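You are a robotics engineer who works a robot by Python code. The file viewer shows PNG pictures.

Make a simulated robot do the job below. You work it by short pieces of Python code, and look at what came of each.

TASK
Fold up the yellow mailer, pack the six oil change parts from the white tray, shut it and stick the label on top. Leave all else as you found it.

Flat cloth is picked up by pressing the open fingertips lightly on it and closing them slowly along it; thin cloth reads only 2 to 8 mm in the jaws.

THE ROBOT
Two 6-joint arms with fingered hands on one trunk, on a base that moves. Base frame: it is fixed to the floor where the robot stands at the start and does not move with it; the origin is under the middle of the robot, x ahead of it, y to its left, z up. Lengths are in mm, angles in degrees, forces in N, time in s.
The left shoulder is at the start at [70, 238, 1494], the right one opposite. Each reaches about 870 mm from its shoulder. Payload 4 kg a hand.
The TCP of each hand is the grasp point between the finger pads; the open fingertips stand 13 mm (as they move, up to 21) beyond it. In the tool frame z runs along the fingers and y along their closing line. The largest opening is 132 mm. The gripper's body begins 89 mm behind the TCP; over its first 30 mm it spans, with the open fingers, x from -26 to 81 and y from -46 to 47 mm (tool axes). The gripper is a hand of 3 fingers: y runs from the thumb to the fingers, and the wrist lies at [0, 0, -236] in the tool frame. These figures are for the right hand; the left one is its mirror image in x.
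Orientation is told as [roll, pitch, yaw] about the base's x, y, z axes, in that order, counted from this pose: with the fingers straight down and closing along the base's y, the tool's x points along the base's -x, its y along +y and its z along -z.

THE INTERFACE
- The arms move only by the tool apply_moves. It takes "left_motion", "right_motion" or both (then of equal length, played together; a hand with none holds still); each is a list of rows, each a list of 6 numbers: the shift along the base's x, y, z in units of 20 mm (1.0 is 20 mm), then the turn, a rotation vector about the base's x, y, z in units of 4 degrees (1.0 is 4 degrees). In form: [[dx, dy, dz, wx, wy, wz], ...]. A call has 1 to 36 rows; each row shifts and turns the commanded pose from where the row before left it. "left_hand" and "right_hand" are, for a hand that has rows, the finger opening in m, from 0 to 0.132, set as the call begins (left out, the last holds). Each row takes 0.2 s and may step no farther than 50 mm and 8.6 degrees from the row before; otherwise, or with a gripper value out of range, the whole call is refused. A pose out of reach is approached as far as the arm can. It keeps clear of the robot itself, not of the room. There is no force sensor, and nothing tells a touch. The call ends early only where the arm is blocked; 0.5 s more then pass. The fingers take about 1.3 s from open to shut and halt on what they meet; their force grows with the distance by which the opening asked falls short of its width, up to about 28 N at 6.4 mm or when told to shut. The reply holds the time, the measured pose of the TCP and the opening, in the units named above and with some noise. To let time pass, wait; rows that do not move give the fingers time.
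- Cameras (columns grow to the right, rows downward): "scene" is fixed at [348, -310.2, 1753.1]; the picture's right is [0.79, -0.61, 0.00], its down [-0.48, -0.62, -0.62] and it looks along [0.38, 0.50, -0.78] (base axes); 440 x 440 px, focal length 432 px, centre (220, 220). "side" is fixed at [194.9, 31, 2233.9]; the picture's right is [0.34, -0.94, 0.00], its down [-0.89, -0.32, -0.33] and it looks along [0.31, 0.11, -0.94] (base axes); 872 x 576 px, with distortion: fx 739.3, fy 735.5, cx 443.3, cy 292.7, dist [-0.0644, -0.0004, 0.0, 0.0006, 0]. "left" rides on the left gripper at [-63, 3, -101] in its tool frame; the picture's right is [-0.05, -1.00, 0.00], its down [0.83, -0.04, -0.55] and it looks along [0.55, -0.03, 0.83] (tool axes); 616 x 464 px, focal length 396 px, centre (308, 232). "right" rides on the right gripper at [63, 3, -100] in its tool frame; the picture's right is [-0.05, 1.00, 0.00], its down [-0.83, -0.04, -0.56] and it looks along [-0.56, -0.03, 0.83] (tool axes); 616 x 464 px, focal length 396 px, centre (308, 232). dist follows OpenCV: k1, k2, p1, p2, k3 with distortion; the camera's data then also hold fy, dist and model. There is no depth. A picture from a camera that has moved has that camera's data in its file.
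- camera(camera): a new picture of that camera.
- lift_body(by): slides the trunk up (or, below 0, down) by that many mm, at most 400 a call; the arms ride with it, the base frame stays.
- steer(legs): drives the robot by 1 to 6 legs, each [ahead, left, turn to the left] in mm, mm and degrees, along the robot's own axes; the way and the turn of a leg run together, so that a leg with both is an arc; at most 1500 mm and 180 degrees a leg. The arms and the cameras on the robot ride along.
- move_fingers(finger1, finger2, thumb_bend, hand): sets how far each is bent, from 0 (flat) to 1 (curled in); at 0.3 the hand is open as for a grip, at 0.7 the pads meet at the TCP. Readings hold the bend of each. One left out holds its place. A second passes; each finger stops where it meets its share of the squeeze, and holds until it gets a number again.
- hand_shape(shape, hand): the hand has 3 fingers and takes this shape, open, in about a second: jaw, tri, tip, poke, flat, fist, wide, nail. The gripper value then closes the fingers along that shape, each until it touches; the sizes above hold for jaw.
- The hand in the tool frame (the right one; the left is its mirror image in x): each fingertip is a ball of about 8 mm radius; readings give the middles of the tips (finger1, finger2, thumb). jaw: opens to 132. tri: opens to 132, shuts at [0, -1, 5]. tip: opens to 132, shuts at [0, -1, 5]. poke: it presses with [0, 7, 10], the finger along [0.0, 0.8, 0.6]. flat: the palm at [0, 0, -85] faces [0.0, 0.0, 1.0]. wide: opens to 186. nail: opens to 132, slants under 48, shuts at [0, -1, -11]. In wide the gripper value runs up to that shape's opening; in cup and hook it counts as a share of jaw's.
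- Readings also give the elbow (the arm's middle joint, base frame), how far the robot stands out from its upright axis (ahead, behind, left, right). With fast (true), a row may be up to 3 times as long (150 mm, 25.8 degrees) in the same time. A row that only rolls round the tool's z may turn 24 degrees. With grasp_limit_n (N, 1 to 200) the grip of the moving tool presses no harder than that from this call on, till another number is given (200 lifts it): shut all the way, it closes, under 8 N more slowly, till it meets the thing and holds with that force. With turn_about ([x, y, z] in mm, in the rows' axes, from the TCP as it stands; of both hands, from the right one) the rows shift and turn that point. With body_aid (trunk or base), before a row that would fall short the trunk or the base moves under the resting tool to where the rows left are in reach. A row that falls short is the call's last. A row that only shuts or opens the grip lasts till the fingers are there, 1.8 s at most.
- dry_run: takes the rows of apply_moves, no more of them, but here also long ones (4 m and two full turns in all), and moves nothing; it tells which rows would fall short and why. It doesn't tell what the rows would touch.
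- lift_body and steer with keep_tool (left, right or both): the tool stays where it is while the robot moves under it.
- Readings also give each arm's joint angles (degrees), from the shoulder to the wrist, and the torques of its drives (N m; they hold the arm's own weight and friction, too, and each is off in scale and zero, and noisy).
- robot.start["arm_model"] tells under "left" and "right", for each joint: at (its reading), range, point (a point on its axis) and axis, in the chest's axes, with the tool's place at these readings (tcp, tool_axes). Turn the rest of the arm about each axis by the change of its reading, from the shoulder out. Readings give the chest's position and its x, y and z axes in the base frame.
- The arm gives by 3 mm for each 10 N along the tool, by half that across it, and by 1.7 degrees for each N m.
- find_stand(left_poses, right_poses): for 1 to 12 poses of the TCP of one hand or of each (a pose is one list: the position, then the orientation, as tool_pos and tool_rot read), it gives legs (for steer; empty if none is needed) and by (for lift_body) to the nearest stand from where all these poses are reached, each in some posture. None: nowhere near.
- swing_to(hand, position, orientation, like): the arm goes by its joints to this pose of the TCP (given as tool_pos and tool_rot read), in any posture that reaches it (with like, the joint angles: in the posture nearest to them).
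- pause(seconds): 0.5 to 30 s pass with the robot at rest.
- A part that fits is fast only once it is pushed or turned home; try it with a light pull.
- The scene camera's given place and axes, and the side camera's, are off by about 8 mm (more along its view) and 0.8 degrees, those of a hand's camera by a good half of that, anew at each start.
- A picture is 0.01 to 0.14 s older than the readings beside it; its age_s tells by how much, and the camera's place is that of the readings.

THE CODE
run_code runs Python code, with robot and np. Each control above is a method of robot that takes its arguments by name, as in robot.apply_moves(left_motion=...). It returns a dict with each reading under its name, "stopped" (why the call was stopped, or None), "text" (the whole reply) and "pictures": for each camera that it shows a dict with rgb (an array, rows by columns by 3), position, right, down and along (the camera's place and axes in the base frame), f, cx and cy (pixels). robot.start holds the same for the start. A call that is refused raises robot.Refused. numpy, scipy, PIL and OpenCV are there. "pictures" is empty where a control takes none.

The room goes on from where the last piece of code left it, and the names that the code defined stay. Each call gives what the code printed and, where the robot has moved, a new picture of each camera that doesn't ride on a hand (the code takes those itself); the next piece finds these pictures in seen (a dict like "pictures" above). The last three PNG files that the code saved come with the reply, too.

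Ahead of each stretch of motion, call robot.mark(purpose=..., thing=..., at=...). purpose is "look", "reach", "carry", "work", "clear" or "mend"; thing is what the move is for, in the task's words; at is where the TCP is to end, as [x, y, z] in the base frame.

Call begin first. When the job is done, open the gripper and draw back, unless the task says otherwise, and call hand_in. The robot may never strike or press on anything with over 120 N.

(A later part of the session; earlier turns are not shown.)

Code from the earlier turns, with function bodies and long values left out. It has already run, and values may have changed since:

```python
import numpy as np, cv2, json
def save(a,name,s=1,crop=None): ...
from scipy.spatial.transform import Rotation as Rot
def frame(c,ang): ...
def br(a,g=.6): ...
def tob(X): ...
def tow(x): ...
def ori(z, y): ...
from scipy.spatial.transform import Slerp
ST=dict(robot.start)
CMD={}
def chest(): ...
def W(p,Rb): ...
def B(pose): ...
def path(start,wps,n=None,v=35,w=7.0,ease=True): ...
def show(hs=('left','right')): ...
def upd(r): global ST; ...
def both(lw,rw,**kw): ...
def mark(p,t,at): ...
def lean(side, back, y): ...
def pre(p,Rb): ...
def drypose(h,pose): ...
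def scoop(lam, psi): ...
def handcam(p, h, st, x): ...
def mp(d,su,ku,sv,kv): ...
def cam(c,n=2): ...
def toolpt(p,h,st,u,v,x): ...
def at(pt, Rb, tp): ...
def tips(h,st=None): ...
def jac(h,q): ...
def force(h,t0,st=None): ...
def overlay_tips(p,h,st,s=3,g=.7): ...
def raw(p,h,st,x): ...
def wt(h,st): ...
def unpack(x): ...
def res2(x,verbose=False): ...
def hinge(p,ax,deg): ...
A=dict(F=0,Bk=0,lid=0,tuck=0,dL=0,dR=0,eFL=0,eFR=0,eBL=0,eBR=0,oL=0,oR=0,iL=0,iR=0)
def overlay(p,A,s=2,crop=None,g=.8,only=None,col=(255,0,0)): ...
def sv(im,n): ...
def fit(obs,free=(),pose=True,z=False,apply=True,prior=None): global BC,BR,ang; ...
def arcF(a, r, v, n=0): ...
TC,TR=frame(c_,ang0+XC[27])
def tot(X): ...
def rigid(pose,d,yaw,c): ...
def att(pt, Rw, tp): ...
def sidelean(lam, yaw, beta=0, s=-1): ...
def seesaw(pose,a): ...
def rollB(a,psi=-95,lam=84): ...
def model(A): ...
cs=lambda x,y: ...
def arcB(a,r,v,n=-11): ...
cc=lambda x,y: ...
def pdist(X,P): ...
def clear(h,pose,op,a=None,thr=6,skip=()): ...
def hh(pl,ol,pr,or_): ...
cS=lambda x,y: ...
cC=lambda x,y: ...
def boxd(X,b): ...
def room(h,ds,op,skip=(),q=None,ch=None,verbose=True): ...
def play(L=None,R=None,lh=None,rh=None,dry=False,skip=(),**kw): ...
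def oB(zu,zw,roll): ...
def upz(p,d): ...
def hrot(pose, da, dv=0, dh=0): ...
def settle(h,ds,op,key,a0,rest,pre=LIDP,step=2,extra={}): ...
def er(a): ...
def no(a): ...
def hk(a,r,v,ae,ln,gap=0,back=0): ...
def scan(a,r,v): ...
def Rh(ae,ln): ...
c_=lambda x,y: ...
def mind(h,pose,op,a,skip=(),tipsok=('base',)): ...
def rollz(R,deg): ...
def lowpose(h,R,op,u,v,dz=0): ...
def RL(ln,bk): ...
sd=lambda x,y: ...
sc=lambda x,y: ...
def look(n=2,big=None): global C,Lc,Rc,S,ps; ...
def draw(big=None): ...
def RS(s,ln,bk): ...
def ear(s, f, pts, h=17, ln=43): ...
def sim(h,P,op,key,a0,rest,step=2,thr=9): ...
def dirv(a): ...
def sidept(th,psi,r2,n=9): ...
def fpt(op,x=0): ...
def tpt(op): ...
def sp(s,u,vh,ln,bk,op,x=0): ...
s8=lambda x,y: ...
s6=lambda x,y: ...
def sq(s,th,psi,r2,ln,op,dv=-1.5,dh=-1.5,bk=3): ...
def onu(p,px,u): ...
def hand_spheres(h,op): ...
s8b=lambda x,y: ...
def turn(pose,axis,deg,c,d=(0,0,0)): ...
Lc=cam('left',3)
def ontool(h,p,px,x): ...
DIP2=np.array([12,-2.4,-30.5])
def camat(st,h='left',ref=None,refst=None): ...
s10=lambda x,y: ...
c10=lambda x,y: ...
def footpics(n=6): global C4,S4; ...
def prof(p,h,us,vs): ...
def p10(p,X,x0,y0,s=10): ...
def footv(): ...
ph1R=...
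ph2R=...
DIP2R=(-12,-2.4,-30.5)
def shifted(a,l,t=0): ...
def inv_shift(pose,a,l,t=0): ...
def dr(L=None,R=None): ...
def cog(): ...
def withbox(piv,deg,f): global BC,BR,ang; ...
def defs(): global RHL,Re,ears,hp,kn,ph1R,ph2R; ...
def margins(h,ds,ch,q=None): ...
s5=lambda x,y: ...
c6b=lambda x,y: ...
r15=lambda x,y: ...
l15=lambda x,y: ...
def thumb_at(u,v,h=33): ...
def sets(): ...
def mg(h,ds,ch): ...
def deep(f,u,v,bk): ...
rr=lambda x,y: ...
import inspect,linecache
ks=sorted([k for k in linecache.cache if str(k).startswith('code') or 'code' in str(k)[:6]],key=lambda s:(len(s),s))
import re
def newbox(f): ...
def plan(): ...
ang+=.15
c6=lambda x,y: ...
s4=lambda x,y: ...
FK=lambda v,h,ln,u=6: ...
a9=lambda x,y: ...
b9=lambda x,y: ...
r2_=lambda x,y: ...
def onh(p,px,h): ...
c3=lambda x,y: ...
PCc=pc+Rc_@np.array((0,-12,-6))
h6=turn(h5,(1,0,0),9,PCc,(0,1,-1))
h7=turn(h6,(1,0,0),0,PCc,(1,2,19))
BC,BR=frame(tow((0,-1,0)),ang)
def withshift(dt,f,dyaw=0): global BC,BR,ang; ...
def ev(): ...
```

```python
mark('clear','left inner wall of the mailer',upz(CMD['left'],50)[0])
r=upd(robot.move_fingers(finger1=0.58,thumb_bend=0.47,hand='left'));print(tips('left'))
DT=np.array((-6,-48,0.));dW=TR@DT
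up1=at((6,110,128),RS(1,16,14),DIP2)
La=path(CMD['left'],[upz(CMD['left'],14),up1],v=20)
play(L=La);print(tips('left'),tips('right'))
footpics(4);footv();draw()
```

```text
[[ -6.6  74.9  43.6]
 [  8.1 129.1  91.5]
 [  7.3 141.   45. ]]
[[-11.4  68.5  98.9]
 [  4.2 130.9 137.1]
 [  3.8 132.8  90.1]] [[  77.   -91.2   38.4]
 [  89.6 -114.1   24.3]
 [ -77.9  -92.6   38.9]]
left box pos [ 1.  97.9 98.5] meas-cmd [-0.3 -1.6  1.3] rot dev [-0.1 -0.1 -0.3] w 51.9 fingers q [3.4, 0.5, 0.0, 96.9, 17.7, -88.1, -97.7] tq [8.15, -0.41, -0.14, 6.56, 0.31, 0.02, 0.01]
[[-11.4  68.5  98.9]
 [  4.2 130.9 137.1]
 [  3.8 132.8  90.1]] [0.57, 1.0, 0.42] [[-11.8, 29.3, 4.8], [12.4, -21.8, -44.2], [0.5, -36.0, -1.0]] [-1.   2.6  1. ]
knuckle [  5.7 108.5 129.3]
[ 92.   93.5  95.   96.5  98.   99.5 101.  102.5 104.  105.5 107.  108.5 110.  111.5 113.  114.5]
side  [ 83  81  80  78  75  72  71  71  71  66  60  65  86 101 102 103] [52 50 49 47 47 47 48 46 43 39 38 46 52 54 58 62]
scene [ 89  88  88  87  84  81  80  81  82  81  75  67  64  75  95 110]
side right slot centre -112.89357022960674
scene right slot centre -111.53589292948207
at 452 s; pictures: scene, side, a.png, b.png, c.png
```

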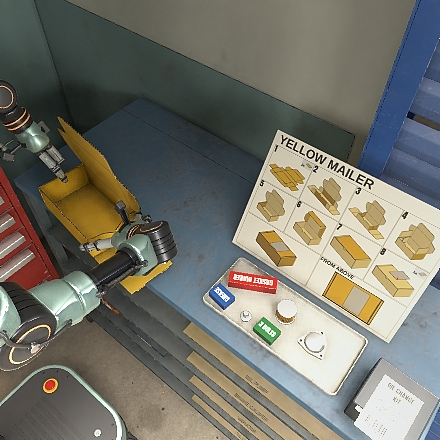

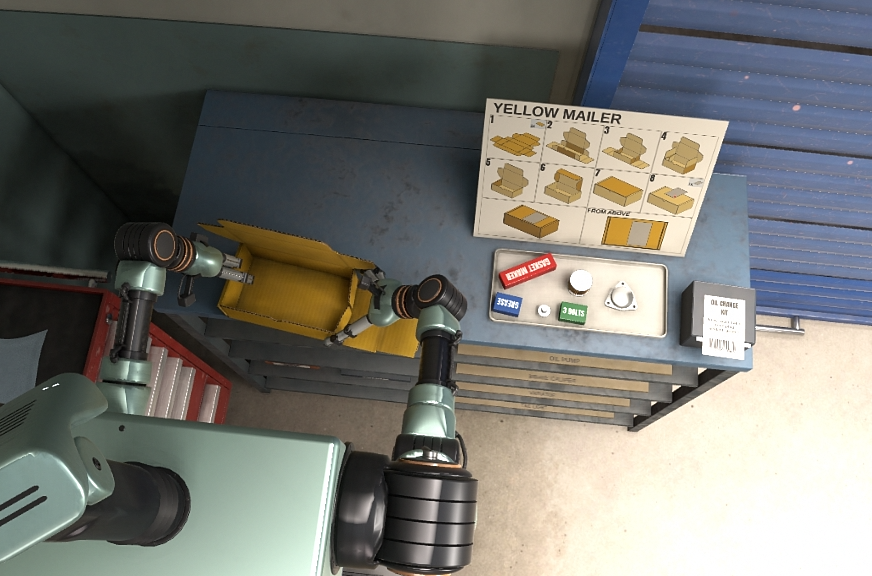

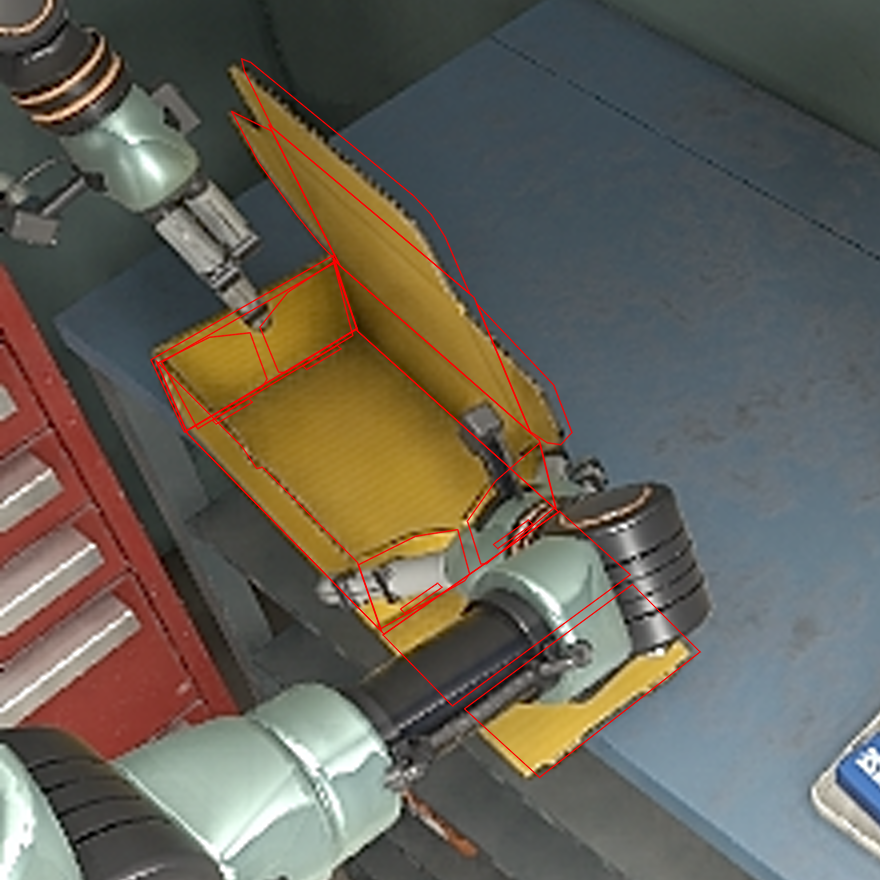

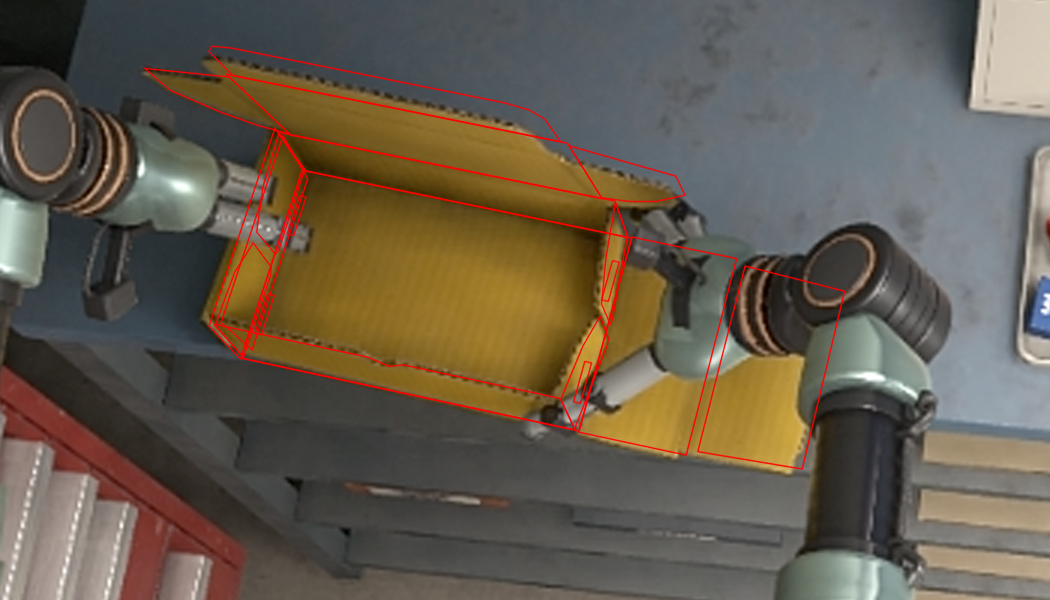

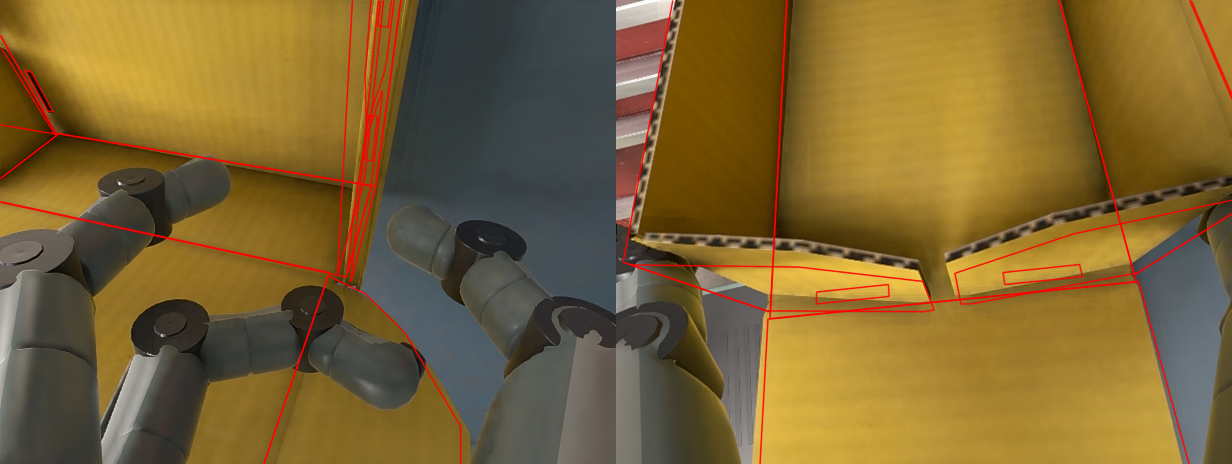

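```python
BC,BR=frame(tow((0,5,0)),ang);A.update(lid=8.5)
DT=np.array((-6,-51,0.));dW=TR@DT
def pl():
    RHL=lean(36,9,(1,0,0));hp=lowpose('left',RHL,0,10,12)[0]
    m1=W((-6,20,76),lean(37,11,(1,0,0)))
    mm=W((-16,72,116),Slerp([0,1],Rot.from_matrix([B(up1)[1],B(m1)[1]]))(.55).as_matrix())
    return hp,m1,mm
hp,m1,mm=withshift(DT[:2],pl)
Ld=path(CMD['left'],[mm,m1],v=24,w=8.3)
ss=[.05,.16,.3,.45,.6,.75,.88,.97,1]
Rd=[(CMD['right'][0]+dW*s,CMD['right'][1]) for s in ss]
for i,d in enumerate(Ld):
    s=ss[min(i,8)];print(i,withshift(DT[:2]*s,lambda:(B(d)[0].round(),clear('left',d,max(0,50-15*i),thr=8))))
print(margins('left',Ld+[hp,upz(hp,-17)],chest()))
if play(L=Ld,R=Rd,dry=True):
    mark('carry','yellow mailer',Rd[-1][0])
    play(L=Ld,R=Rd,lh=0)
    BC,BR=frame(BC+dW,ang);show();print(tips('right'));look(4)
```

```text
0 (array([ 0., 92., 99.]), ['oL:Ttip 7'])
1 (array([ -2.,  87., 101.]), [])
2 (array([ -5.,  84., 104.]), [])
3 (array([ -7.,  81., 106.]), [])
4 (array([-10.,  79., 109.]), [])
5 (array([-12.,  76., 112.]), [])
6 (array([-14.,  73., 114.]), [])
7 (array([-15.,  67., 114.]), [])
8 (array([-14.,  60., 107.]), [])
9 (array([-12.,  51., 100.]), [])
10 (array([-10.,  42.,  93.]), [])
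11 (array([-9., 33., 86.]), [])
12 (array([-7., 24., 79.]), [])
13 (array([-6., 20., 76.]), [])
[np.float64(9.3), np.float64(8.2), np.float64(7.3), np.float64(6.4), np.float64(5.7), np.float64(5.0), np.float64(4.4), np.float64(3.9), np.float64(3.6), np.float64(3.4), np.float64(3.1), np.float64(2.8), np.float64(2.5), np.float64(2.3), np.float64(1.2), np.float64(1.6)]
left room {}
right room {}
left rows 14 ik err 0.0 margin 2 maxstep 8 end q [  5.  -7.   0.  84.  31. -84.  -5.] []
right rows 14 ik err 0.0 margin 7 maxstep 1 end q [  7.   4.   0.  66.  60. -76.  -7.] []
every row is in reach

left box pos [-6.6 19.7 76. ] meas-cmd [-0.6 -0.3  0. ] rot dev [-0.1 -0.1 -0. ] w 23.2 jaw q [4.2, -7.0, 0.0, 85.3, 30.7, -84.4, -5.4] tq [7.25, -1.58, -0.14, 6.63, 0.59, 0.03, -0.06]
right box pos [   0.5 -102.3   36.6] meas-cmd [ 0.4  1.9 -0.4] rot dev [-0.4  0.1 -0.1] w 138.8 fingers q [6.4, 3.2, 0.0, 66.9, 59.2, -75.9, -6.4] tq [8.69, 0.0, -0.18, 5.23, 0.63, -0.06, -0.03]
[[  76.6  -94.1   38.5]
 [  90.2 -118.5   24.9]
 [ -77.2  -96.7   39.5]]
at 457 s; pictures: scene, side, a.png, b.png, c.png
```

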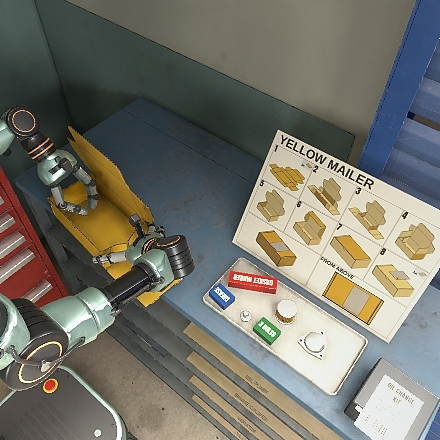

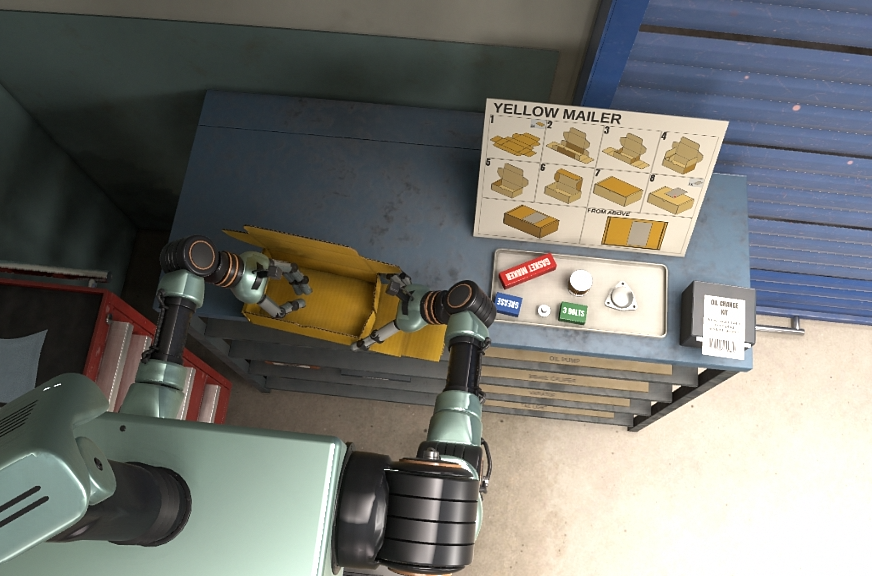

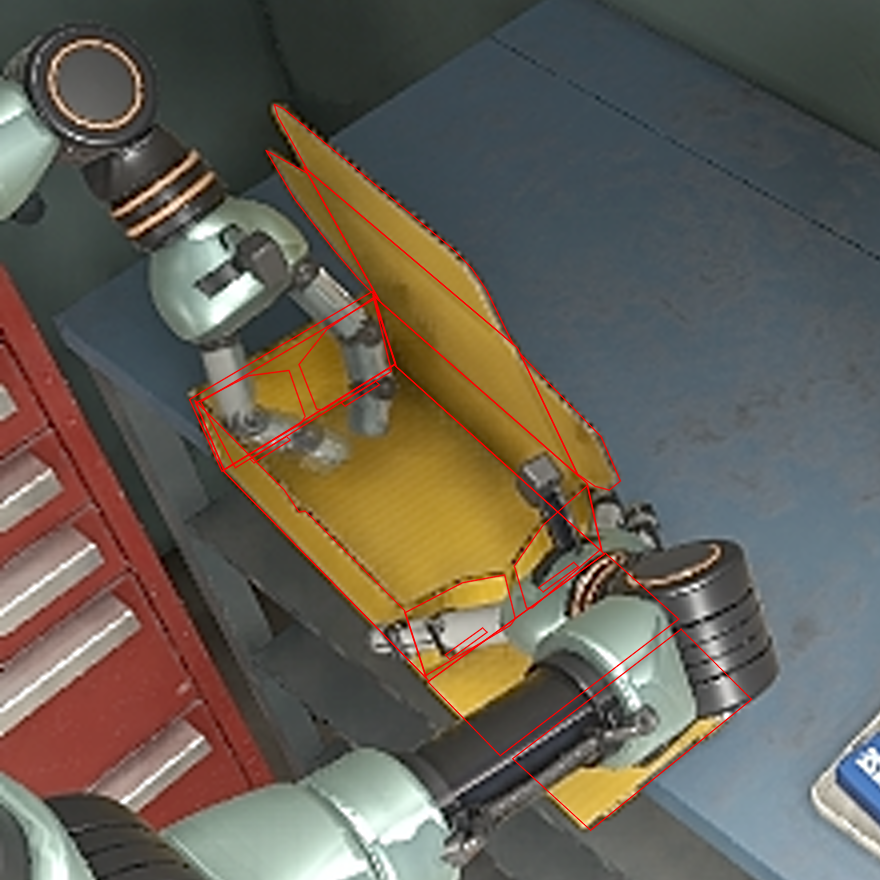

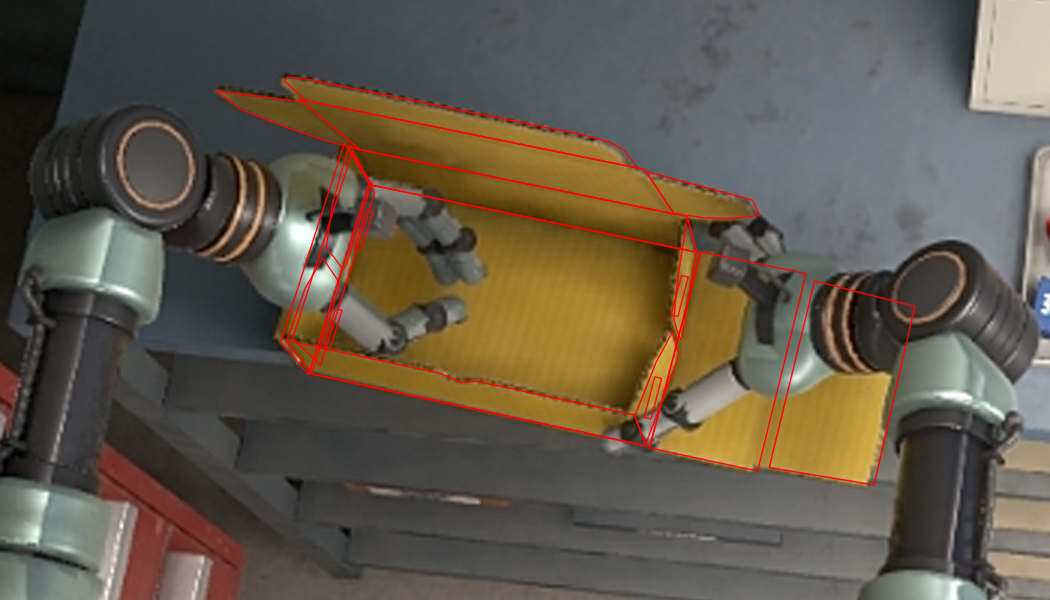

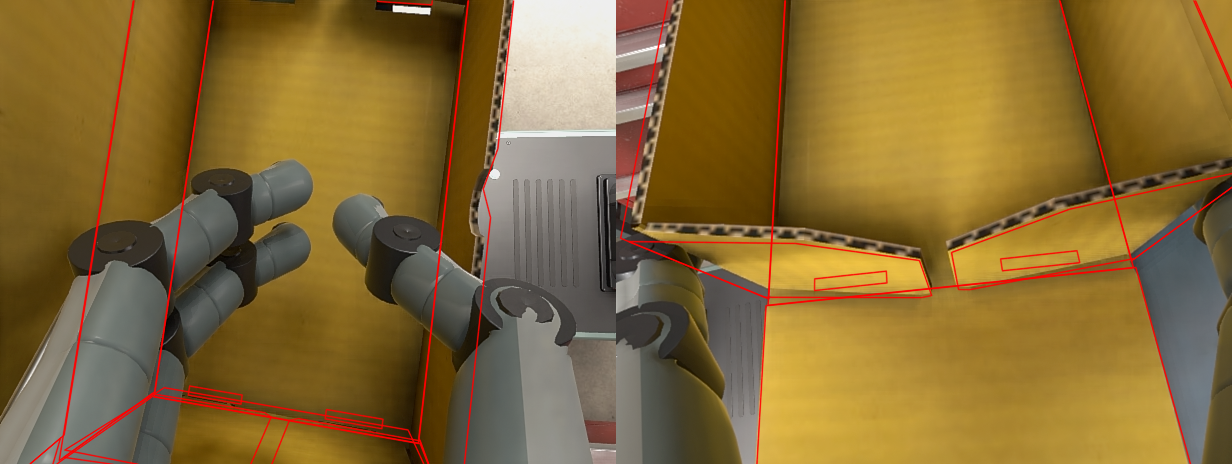

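```python
BC,BR=frame(tow((0,2,0)),ang)
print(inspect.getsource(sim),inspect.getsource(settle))
print('tot',tot(BC),'flap corners',tot(tow((-60.6,-254,0))),tot(tow((-63,-218,0))))
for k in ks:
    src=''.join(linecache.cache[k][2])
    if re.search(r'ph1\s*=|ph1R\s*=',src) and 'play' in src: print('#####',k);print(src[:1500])
```

```text
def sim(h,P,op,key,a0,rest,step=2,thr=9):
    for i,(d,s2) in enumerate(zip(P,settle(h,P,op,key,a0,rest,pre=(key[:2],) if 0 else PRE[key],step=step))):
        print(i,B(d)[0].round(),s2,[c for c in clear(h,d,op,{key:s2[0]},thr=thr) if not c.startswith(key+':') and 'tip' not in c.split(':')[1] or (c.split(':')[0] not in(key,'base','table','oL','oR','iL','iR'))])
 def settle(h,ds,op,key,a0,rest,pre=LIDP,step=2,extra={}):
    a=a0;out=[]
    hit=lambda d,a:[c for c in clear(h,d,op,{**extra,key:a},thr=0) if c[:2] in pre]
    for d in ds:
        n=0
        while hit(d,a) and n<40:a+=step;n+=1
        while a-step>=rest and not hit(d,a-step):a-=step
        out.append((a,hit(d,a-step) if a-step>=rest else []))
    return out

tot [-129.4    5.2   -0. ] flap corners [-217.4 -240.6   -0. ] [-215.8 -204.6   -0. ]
at 457 s; pictures: none, as the robot has not moved
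```

```python
_hs0=hand_spheres;CFG={}
def hand_spheres(h,op):
    if h not in CFG:return _hs0(h,op)
    yf,yt=CFG[h];s=1 if h=='right' else -1
    Sa,na=_hs0(h,max(2*(yf-8),1));St,nt=_hs0(h,max(2*(yt-9),1));S_=Sa.copy()
    for i,n in enumerate(na):
        if n[0]=='T':S_[i]=St[i]
    J=np.array([(-12*s,36,-90),(-12*s,25,-39),(-12*s,-2.4,-30.5),(-12*s,-22,-44)]);Rr=[12,11,9,8];i0=na.index('B0');k=i0
    for i in range(3):
        for t in np.linspace(0,1,5)[:-1]:S_[k]=(*(J[i]*(1-t)+J[i+1]*t),Rr[i]*(1-t)+Rr[i+1]*t);k+=1
    S_[k]=(*J[3],8);return S_,na
def hh(pl,opl,pr,opr):
    Sl,nl=hand_spheres('left',opl);Sr,nr=hand_spheres('right',opr);Xl=Sl[:,:3]@pl[1].T+pl[0];Xr=Sr[:,:3]@pr[1].T+pr[0]
    D=np.linalg.norm(Xl[:,None]-Xr[None],axis=2)-Sl[:,3,None]-Sr[None,:,3];i,j=np.unravel_index(D.argmin(),D.shape);return round(D[i,j]),nl[i],nr[j]
RHL=lean(36,9,(1,0,0));hp=lowpose('left',RHL,0,10,12)[0]
A.update(oR=0,iR=0,eFR=85,eBR=86)
for OP in(30,):
    ph1R=[sp(-1,-51,sidept(th,0,r2,n),ln,bk,OP,12) for th,r2,n,ln,bk in[(0,36,27,10,36),(15,42,24,12,35),(30,47,20,16,32)]]+[sp(-1,u,sidept(th,0,r2,n),ln,bk,OP,12) for u,th,r2,n,ln,bk in[(-42,45,52,14,23,24),(-18,60,55,10,28,14),(4,76,55,9,31,8),(10,90,54,9,33,6)]]
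    ap=[at((-88,-218,30),RS(-1,14,32),fpt(OP,-12)),sp(-1,-82,(225,-28),10,36,OP,12)]
    P1=path(ap[-1],ph1R,v=20);print(margins('right',ap+P1,chest()));print([clear('right',d,OP,thr=8) for d in ap])
    sim('right',P1,OP,'oR',0,0,step=1)
    print(hh(hp,0,P1[-1],OP))
```

```text
[np.float64(7.7), np.float64(6.4), np.float64(6.7), np.float64(7.2), np.float64(8.4), np.float64(10.0), np.float64(11.5), np.float64(13.2), np.float64(15.5), np.float64(17.8), np.float64(18.2), np.float64(18.2), np.float64(17.0), np.float64(15.1), np.float64(13.0), np.float64(10.3), np.float64(8.9)]
[[], []]
0 [ -83. -249.  -34.] (0, []) []
1 [ -64. -249.  -34.] (3, ['iR:B1 -1']) ['iR:B1 0']
2 [ -62. -253.  -18.] (14, ['iR:B1 -0']) ['iR:B1 1']
3 [ -61. -257.    0.] (22, ['iR:B1 -0']) ['iR:B1 1']
4 [ -61. -255.   19.] (30, ['iR:B1 -1']) ['iR:B1 0']
5 [ -61. -253.   38.] (38, ['iR:B1 -1']) ['iR:B1 0']
6 [ -56. -245.   54.] (48, ['iR:B1 -2']) ['iR:B1 0']
7 [ -52. -237.   71.] (52, ['iR:B1 -1']) ['iR:B1 1']
8 [ -42. -226.   83.] (56, ['iR:B1 -1']) ['iR:B1 1']
9 [ -33. -215.   94.] (61, ['iR:A1 -0']) ['iR:A1 2']
10 [ -23. -202.  103.] (66, ['iR:B2 -2']) ['iR:B2 0']
11 [ -14. -187.  110.] (72, ['iR:B2 -2']) ['iR:B2 0']
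12 [  -6. -171.  116.] (79, ['iR:B2 -1']) ['iR:B2 1']
13 [  -3. -153.  119.] (87, ['iR:Btip -1']) []
14 [  -1. -144.  120.] (91, ['iR:Atip -1']) []
(108, 'cam', 'Btip')
at 457 s; pictures: none, as the robot has not moved
```

```python
F1=(12,32,6);THR=(0,-24,4)
def fp(th,psi,r2,ln,bk=8,n=9,u=-8):
    vh=sidept(th,psi,r2,n);return at((u,-vh[0],vh[1]),RS(-1,ln,bk),F1)
CFG['right']=(32,24)
spec=[(92,10,54,32,6),(92,30,49,32,7),(92,52,43,32,9),(91,74,38,31,11),(91,92,37,29,13),(91,108,39,24,14)]
for s_ in spec:
    d=fp(*s_);p,R=B(d);print(s_,'thumb',(p+R@THR).round(),'kn',(p+R@np.array(DIP2R)).round(),margins('right',[d],chest()),clear('right',d,30,{'oR':s_[0],'iR':s_[1]},thr=5),hh(hp,0,d,30))
CFG.clear()
# V release and way to the flap corner
r0=CMD['right'];r1=turn(r0,(0,0,1),0,(0,0,0),(0,-34,6));r2=W((-14,-186,70),Slerp([0,1],Rot.from_matrix([B(r0)[1],B(ap[0])[1]]))(.4).as_matrix())
r3=W((-62,-226,52),Slerp([0,1],Rot.from_matrix([B(r0)[1],B(ap[0])[1]]))(.8).as_matrix())
Ra=path(r0,[r1],v=16);Rb=path(r1,[r2,r3]+ap,v=30,w=8.3)
print([clear('right',d,168,thr=5) for d in Ra])
for i,d in enumerate(Rb):print(i,B(d)[0].round(),[clear('right',d,op,thr=7) for op in(168,100,30)])
print(margins('right',Ra+Rb,chest()))
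```

```text
(92, 10, 54, 32, 6) thumb [   7. -156.  104.] kn [  15. -156.  146.] [np.float64(7.2)] ['iR:Atip -0'] (94, 'cam', 'Atip')
(92, 30, 49, 32, 7) thumb [   7. -139.   96.] kn [  14. -139.  137.] [np.float64(3.9)] ['iR:Atip -0'] (78, 'cam', 'Atip')
(92, 52, 43, 32, 9) thumb [   8. -126.   82.] kn [  14. -126.  124.] [np.float64(1.6)] ['iR:Atip -1'] (70, 'cam', 'A2')
(91, 74, 38, 31, 11) thumb [   9. -122.   69.] kn [  13. -121.  111.] [np.float64(0.1)] ['oR:Ttip -1', 'iR:Atip -1'] (68, 'cam', 'A1')
(91, 92, 37, 29, 13) thumb [   9. -120.   59.] kn [  12. -117.  101.] [-7] ['eBR:Ttip -4', 'oR:Ttip -4', 'iR:Atip -1'] (64, 'cam', 'A1')
(91, 108, 39, 24, 14) thumb [   9. -119.   52.] kn [  10. -112.   94.] [-21] ['eFR:Ttip 3', 'eBR:Ttip -7', 'oR:Ttip -5', 'iR:Atip -1'] (59, 'cam', 'A1')
[[], [], [], []]
0 [  -1. -144.   45.] [[], [], []]
1 [  -3. -152.   50.] [[], [], []]
2 [  -6. -159.   54.] [['dR:A2 4'], [], []]
3 [  -8. -167.   59.] [['dR:A2 -5'], [], []]
4 [ -10. -175.   63.] [['dR:A2 -10'], [], []]
5 [ -13. -182.   68.] [['dR:Atip -5'], [], []]
6 [ -18. -189.   68.] [['dR:Btip -6'], [], []]
7 [ -26. -196.   65.] [[], [], []]
8 [ -34. -203.   62.] [[], [], []]
9 [ -42. -209.   59.] [[], [], []]
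10 [ -50. -216.   56.] [[], [], []]
11 [ -58. -223.   53.] [[], [], []]
12 [ -68. -229.   47.] [[], [], []]
13 [ -80. -234.   38.] [[], [], []]
14 [ -92. -239.   28.] [[], [], []]
15 [ -97. -243.    9.] [[], [], []]
16 [ -94. -247.  -19.] [[], [], []]
17 [ -93. -248.  -34.] [[], [], []]
[np.float64(13.2), np.float64(14.6), np.float64(16.0), np.float64(16.7), np.float64(16.8), np.float64(16.8), np.float64(16.8), np.float64(16.6), np.float64(16.2), np.float64(15.8), np.float64(15.1), np.float64(14.1), np.float64(13.0), np.float64(11.9), np.float64(10.9), np.float64(10.0), np.float64(9.0), np.float64(8.2), np.float64(7.8), np.float64(7.3), np.float64(6.7), np.float64(6.4)]
at 457 s; pictures: none, as the robot has not moved
```

```python
Ld=path(CMD['left'],[upz(hp,6),(*upz(hp,-17),8)],v=18)
print([clear('left',d,0,thr=6) for d in Ld[:4]])
r1=turn(r0,(0,0,1),0,(0,0,0),(0,-46,5));r1b=turn(r0,(0,0,1),10,B(r0)[0],(-8,-72,12))
r2=W((-26,-198,66),Slerp([0,1],Rot.from_matrix([B(r0)[1],B(ap[0])[1]]))(.45).as_matrix())
Ra=[r0]*2+path(r0,[r1],v=16);Rb=path(r1,[(*r1b,9),r2,r3,ap[0]],v=30,w=8.3)
print([clear('right',d,max(30,168-14*i),thr=6) for i,d in enumerate(Rb)])
if play(L=Ld,dry=True) and play(R=Ra+Rb,dry=True):
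    tl0=np.array(ST['left_joint torques'])
    mark('work','yellow mailer: hold its floor down',hp[0]);play(L=Ld,lh=0);print(force('left',tl0),tips('left'))
    mark('reach','yellow mailer: right side wall',ap[0][0])
    play(R=Ra,rh=168);print(tips('right'))
    play(R=Rb,rh=30);show();print(tips('right'));look(3)
```

```text
[[], [], [], ['base:Btip 3', 'table:Btip 5']]
[[], [], [], [], [], [], [], [], [], [], [], [], [], [], [], [], [], []]
left room {}
left rows 7 ik err 0.0 margin 2 maxstep 5 end q [ 12.  -7.   0.  62.  31. -72. -13.] []
every row is in reach

right room {}
right rows 24 ik err 0.0 margin 8 maxstep 9 end q [-34.  -2.   0. 109.  11. -43. -94.] []
every row is in reach

[ 1.2  0.3 30.5] [[13.8 -8.8 20.3]
 [ 9.6 12.5  9.4]
 [14.2  3.1 14.9]]
[[  92.2 -153.9   50.8]
 [  90.9 -168.4   31. ]
 [ -93.4 -154.5   52.7]]
left box pos [14.4  2.8 16.1] meas-cmd [ 6.  -2.2 14.4] rot dev [-0.  -1.1  0.1] w 0.0 jaw q [11.9, -7.9, 0.0, 64.4, 30.2, -72.9, -11.4] tq [-4.6, 3.91, -0.15, -4.7, -3.34, -0.95, -0.03]
right box pos [ -99.2 -240.3   23.1] meas-cmd [-0.9  1.3 -0.6] rot dev [-0.  -0.2 -0.1] w 30.9 wide q [-34.1, -1.5, 0.0, 109.1, 11.4, -42.7, -94.1] tq [-0.19, -0.15, -0.23, 5.2, 0.0, 0.51, 0.04]
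[[-109.4 -216.8   17.2]
 [ -88.9 -216.7   29.8]
 [ -94.8 -262.4   16.2]]
at 465 s; pictures: scene, side, a.png, b.png, c.png
```

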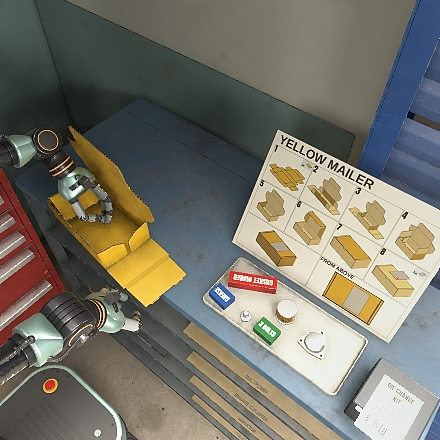

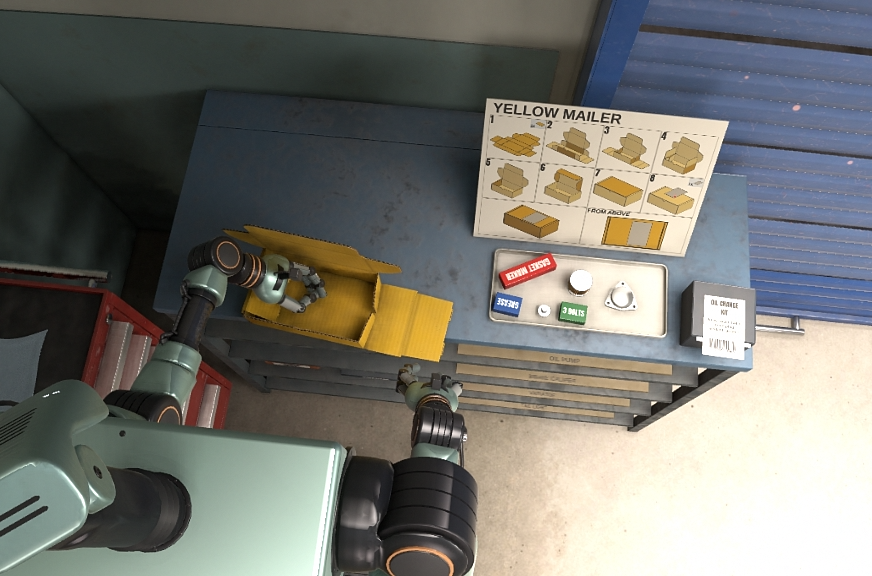

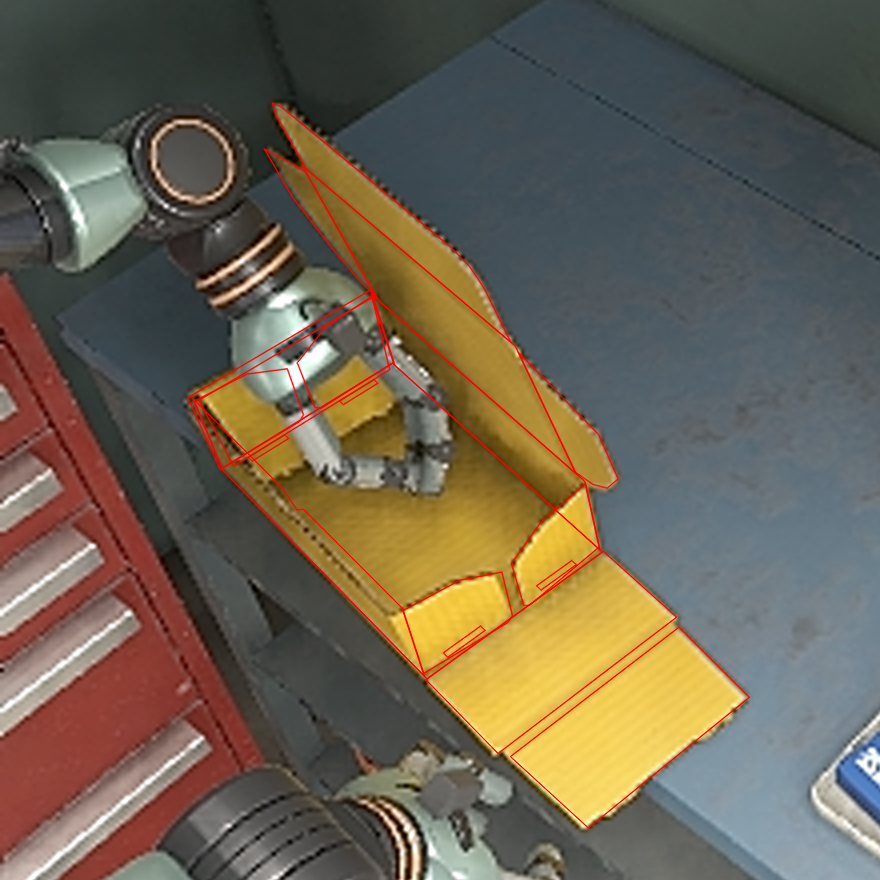

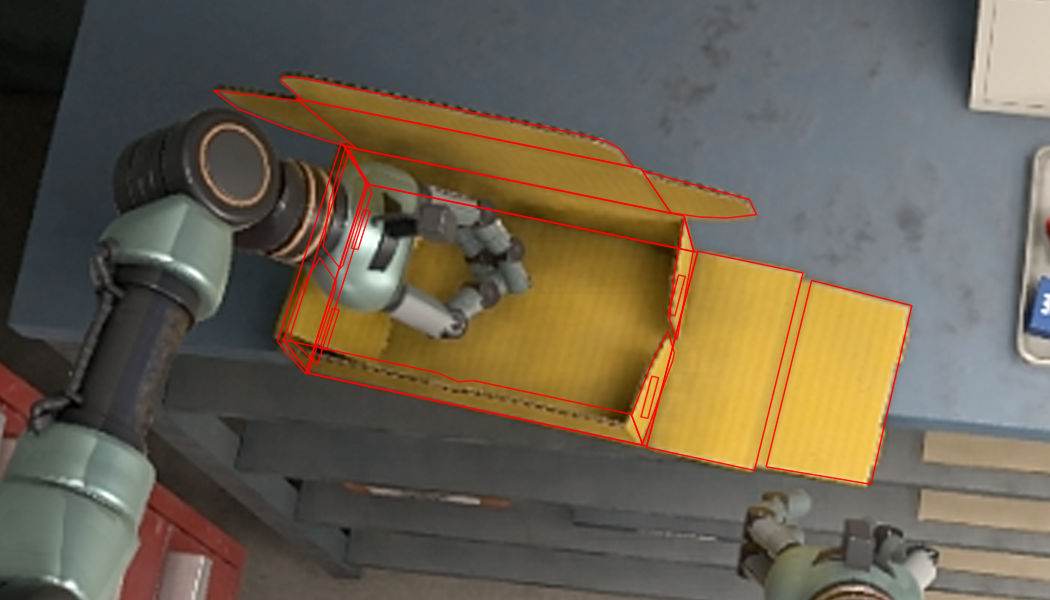

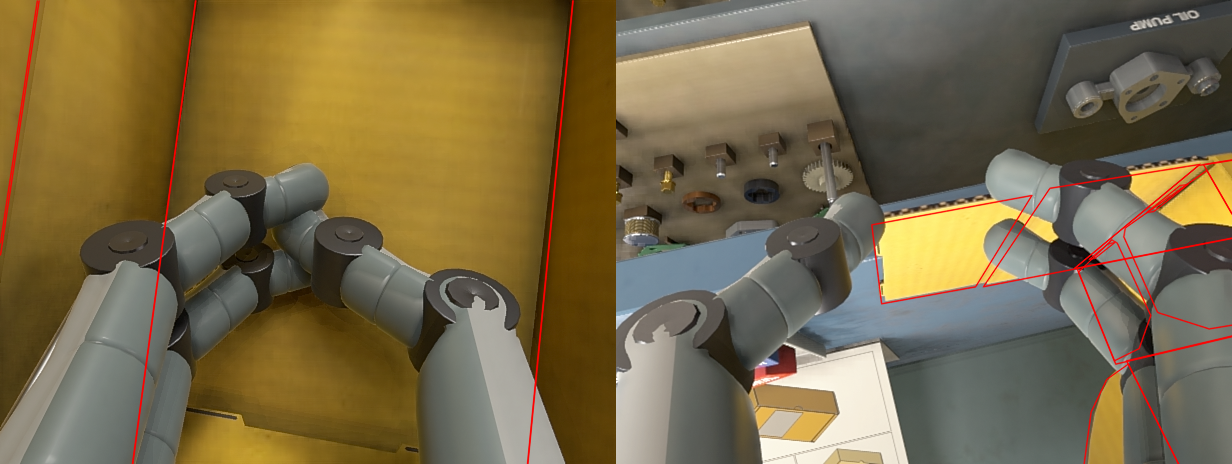

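```python
A.update(oL=88,iL=138,F=84,Bk=91)
OP=30;F1=(12,23,5);FM=(0,23,5)
def fp(th,psi,r2,ln,bk=8,n=9,u=4):
    vh=sidept(th,psi,r2,n);return at((u,-vh[0],vh[1]),RS(-1,ln,bk),FM)
ph1R=[sp(-1,-51,sidept(th,0,r2,n),ln,bk,OP,12) for th,r2,n,ln,bk in[(0,36,27,10,36),(15,42,24,12,35),(30,47,20,16,32)]]+[sp(-1,u,sidept(th,0,r2,n),ln,bk,OP,12) for u,th,r2,n,ln,bk in[(-42,45,50,14,23,24),(-18,60,46,10,29,14),(4,76,38,9,33,8)]]+[fp(91,0,32,35,5)]
ap1=sp(-1,-82,(225,-28),10,36,OP,12)
P1=path(CMD['right'],[ap1]+ph1R,v=20);print(margins('right',P1,chest()))
sim('right',P1,OP,'oR',0,0,step=1)
spec=[(92,22,31,35,4),(92,45,31,35,4)]
spec2=[(92,62,30,35,7),(91,78,29.5,35,10),(91,92,29,35,12),(91,106,29,35,13)]
for s_ in spec+spec2:
    if s_ in spec2:CFG['right']=(23,24)
    d=fp(*s_);p,R=B(d);print(s_,'thumb',(p+R@THR).round(),'f1',(p+R@F1).round(),'kn',(p+R@np.array(DIP2R)).round(),margins('right',[d],chest()),clear('right',d,30,{'oR':s_[0],'iR':s_[1]},thr=5),hh(hp,0,d,30))
CFG.clear()
```

```text
[np.float64(7.5), np.float64(7.0), np.float64(6.6), np.float64(6.8), np.float64(7.3), np.float64(8.7), np.float64(10.4), np.float64(12.0), np.float64(13.9), np.float64(16.1), np.float64(17.6), np.float64(17.6), np.float64(17.1), np.float64(15.3), np.float64(13.6), np.float64(11.2), np.float64(10.1)]
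0 [ -97. -243.   14.] (0, []) []
1 [ -95. -245.   -6.] (0, []) []
2 [ -94. -247.  -25.] (0, []) []
3 [ -82. -249.  -34.] (0, []) []
4 [ -62. -249.  -34.] (5, ['iR:B1 -1']) ['iR:B1 0']
5 [ -62. -254.  -15.] (15, ['iR:B1 -1']) ['iR:B1 0']
6 [ -61. -257.    5.] (24, ['iR:B1 -0']) ['iR:B1 1']
7 [ -61. -255.   24.] (33, ['iR:B1 -0']) ['iR:B1 1']
8 [ -59. -250.   43.] (42, ['iR:B1 -0']) ['iR:B1 0']
9 [ -54. -241.   60.] (51, ['iR:B1 -1']) ['iR:B1 1']
10 [ -47. -230.   74.] (55, ['iR:B1 -1']) ['iR:B1 1']
11 [ -37. -217.   83.] (60, ['iR:A1 -2']) ['iR:A1 0']
12 [ -26. -202.   92.] (66, ['iR:B1 -0']) ['iR:A1 2']
13 [ -16. -186.   95.] (72, ['iR:B1 -2']) ['iR:B1 1']
14 [  -6. -169.   98.] (79, ['iR:B1 -0']) ['iR:B1 2']
15 [   1. -151.   99.] (87, ['iR:Btip -1']) []
16 [   5. -142.   99.] (92, ['iR:Atip -1']) []
(92, 22, 31, 35, 4) thumb [   6. -144.   81.] f1 [  -8. -104.  107.] kn [  15. -146.  123.] [np.float64(7.5)] ['iR:Atip -1'] (95, 'cam', 'A2')
(92, 45, 31, 35, 4) thumb [   6. -130.   77.] f1 [ -8. -91. 102.] kn [  15. -132.  118.] [np.float64(5.3)] ['iR:Atip -2'] (83, 'cam', 'A2')
(92, 62, 30, 35, 7) thumb [   7. -123.   70.] f1 [ -8. -84.  94.] kn [  14. -125.  112.] [np.float64(3.8)] ['oR:Ttip 1', 'iR:Atip -3'] (77, 'cam', 'A1')
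(91, 78, 29.5, 35, 10) thumb [   8. -119.   63.] f1 [ -8. -80.  87.] kn [  13. -121.  105.] [np.float64(2.9)] ['eBR:Ttip -0', 'oR:Ttip -4', 'iR:Atip -4'] (74, 'cam', 'A1')
(91, 92, 29, 35, 12) thumb [   9. -117.   56.] f1 [ -8. -77.  79.] kn [  13. -118.   98.] [np.float64(2.2)] ['eBR:Ttip -8', 'oR:Ttip -7', 'iR:Atip -4'] (72, 'cam', 'A1')
(91, 106, 29, 35, 13) thumb [  10. -115.   48.] f1 [ -8. -76.  70.] kn [  12. -117.   90.] [np.float64(2.0)] ['eBR:Ttip -10', 'oR:Ttip -8', 'iR:Atip -4'] (70, 'Atip', 'Atip')
at 465 s; pictures: none, as the robot has not moved
```

```python
P1=path(CMD['right'],[ap1]+ph1R,v=19)
if play(R=P1,dry=True):
    mark('work','yellow mailer: raise the right side wall',ph1R[-1][0])
    play(R=P1);A['oR']=90
    tr0=np.array(ST['right_joint torques']);show();print(tips('right'),ST['right_fingertips'],force('left',tl0));look(3)
```

```text
right room {}
right rows 18 ik err 0.0 margin 7 maxstep 7 end q [  1.   1.   0.  94.  35. -87. -84.] []
every row is in reach

left box pos [14.6  2.6 15.9] meas-cmd [ 6.2 -2.3 14.2] rot dev [-0.  -1.   0.2] w 0.0 jaw q [11.9, -7.9, 0.0, 64.5, 30.2, -73.0, -11.3] tq [-3.94, 4.25, -0.15, -4.89, -3.34, -0.83, -0.08]
right box pos [   4.1 -141.    99.2] meas-cmd [-0.7  0.6  0.4] rot dev [ 0.   0.1 -0.1] w 30.9 wide q [0.7, 0.9, 0.0, 94.9, 34.9, -86.7, -84.0] tq [7.05, 0.11, -0.08, 5.51, 0.51, 0.37, -0.04]
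[[  -8.4 -119.5  107.8]
 [  15.3 -118.   109.6]
 [   5.5 -158.1   83.1]] [[11.8, 23.1, 4.4], [-12.0, 24.2, 5.5], [0.0, -23.3, 3.5]] [ 2.8 -0.3 27.3]
at 469 s; pictures: scene, side, a.png, b.png, c.png
```

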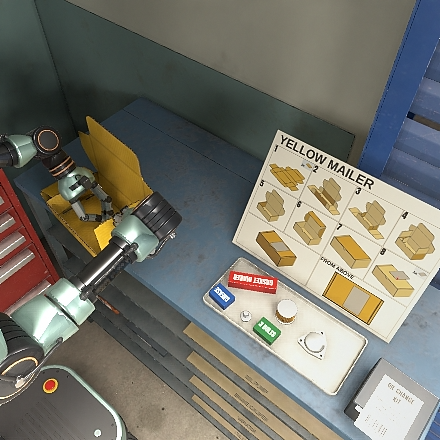

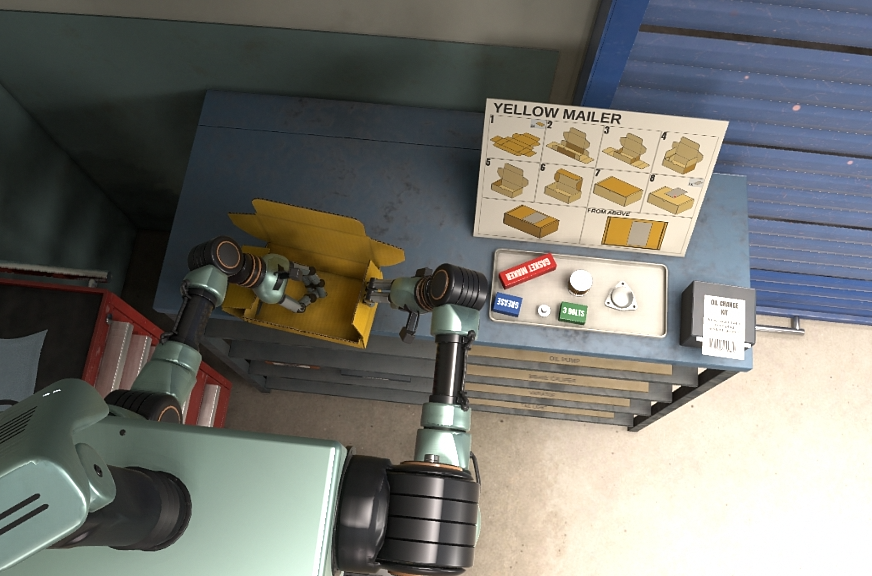

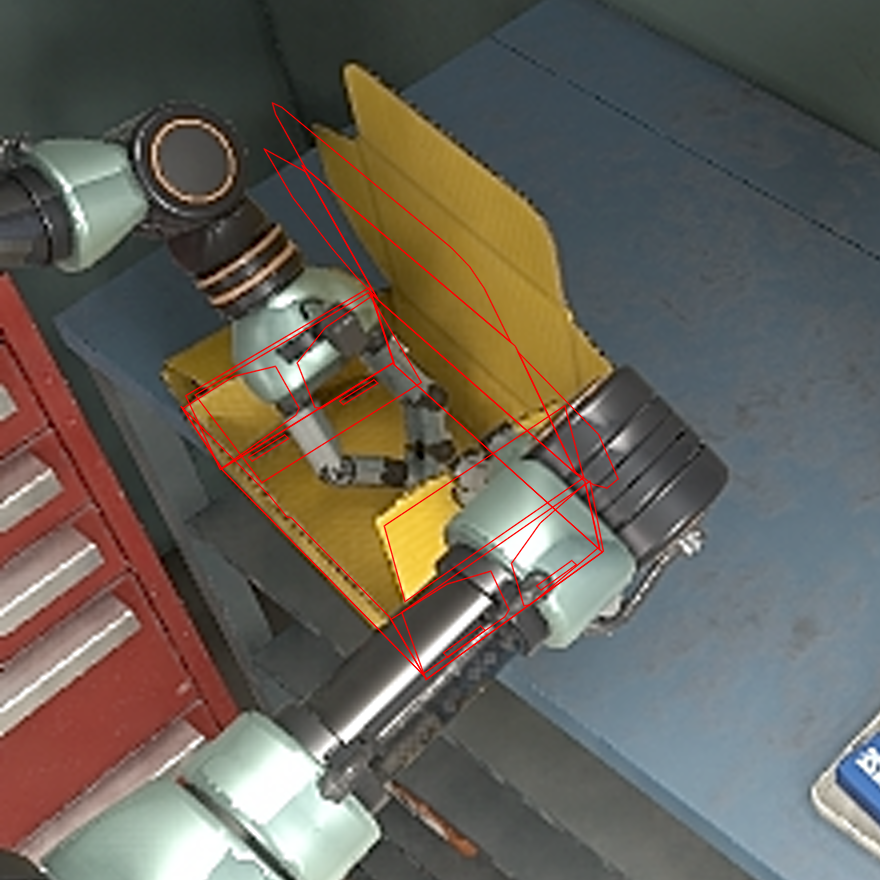

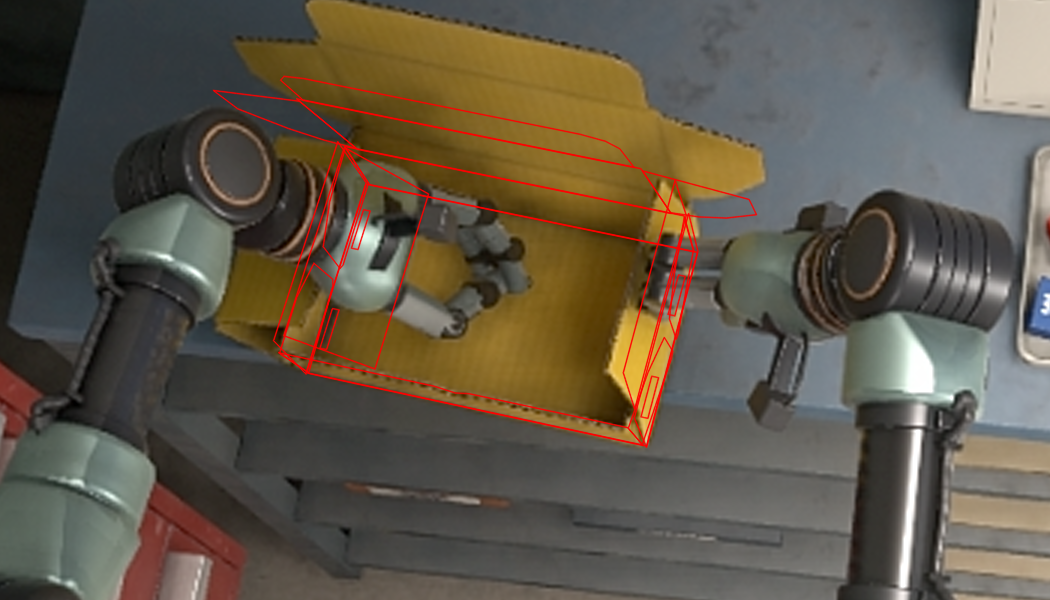

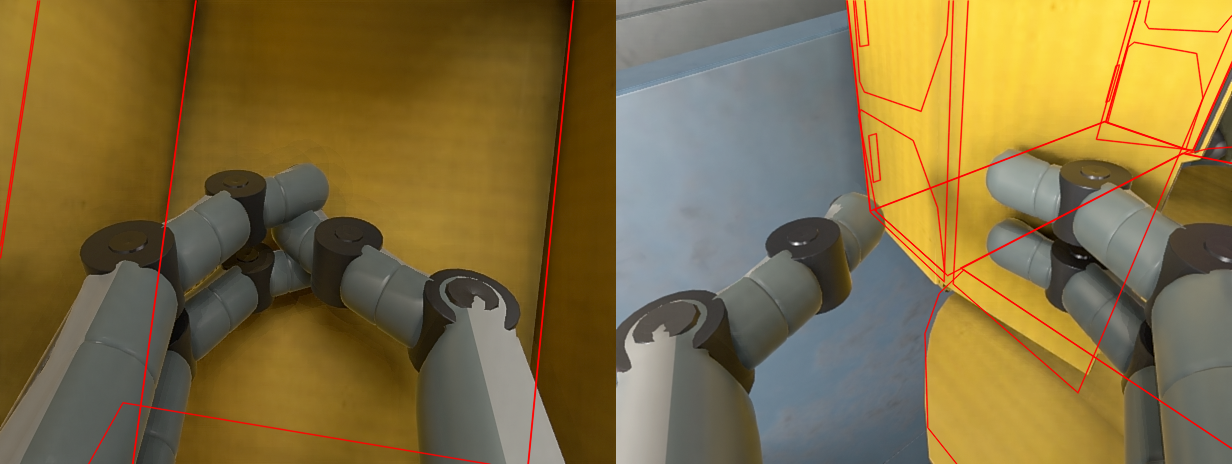

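```python
A.update(oL=50,iL=110,F=82,Bk=78,lid=8,oR=91,iR=45)
P2=path(CMD['right'],[fp(92,22,31,35,4),fp(92,45,31,35,5)],v=9)
mark('work','yellow mailer: fold the right inner wall over',P2[-1][0])
play(R=P2)
print(tips('right'),ST['right_fingertips'],force('right',tr0),force('left',tl0))
look(3)
```

```text
[[  -8.9  -95.1  100.5]
 [  15.2  -92.   103.1]
 [   5.3 -130.7   77.4]] [[12.0, 19.8, 4.0], [-12.2, 22.6, 5.4], [0.0, -23.3, 3.5]] [-1.3 -5.7  2.3] [ 2.5  0.8 27.9]
at 471 s; pictures: scene, side, a.png, b.png, c.png
```

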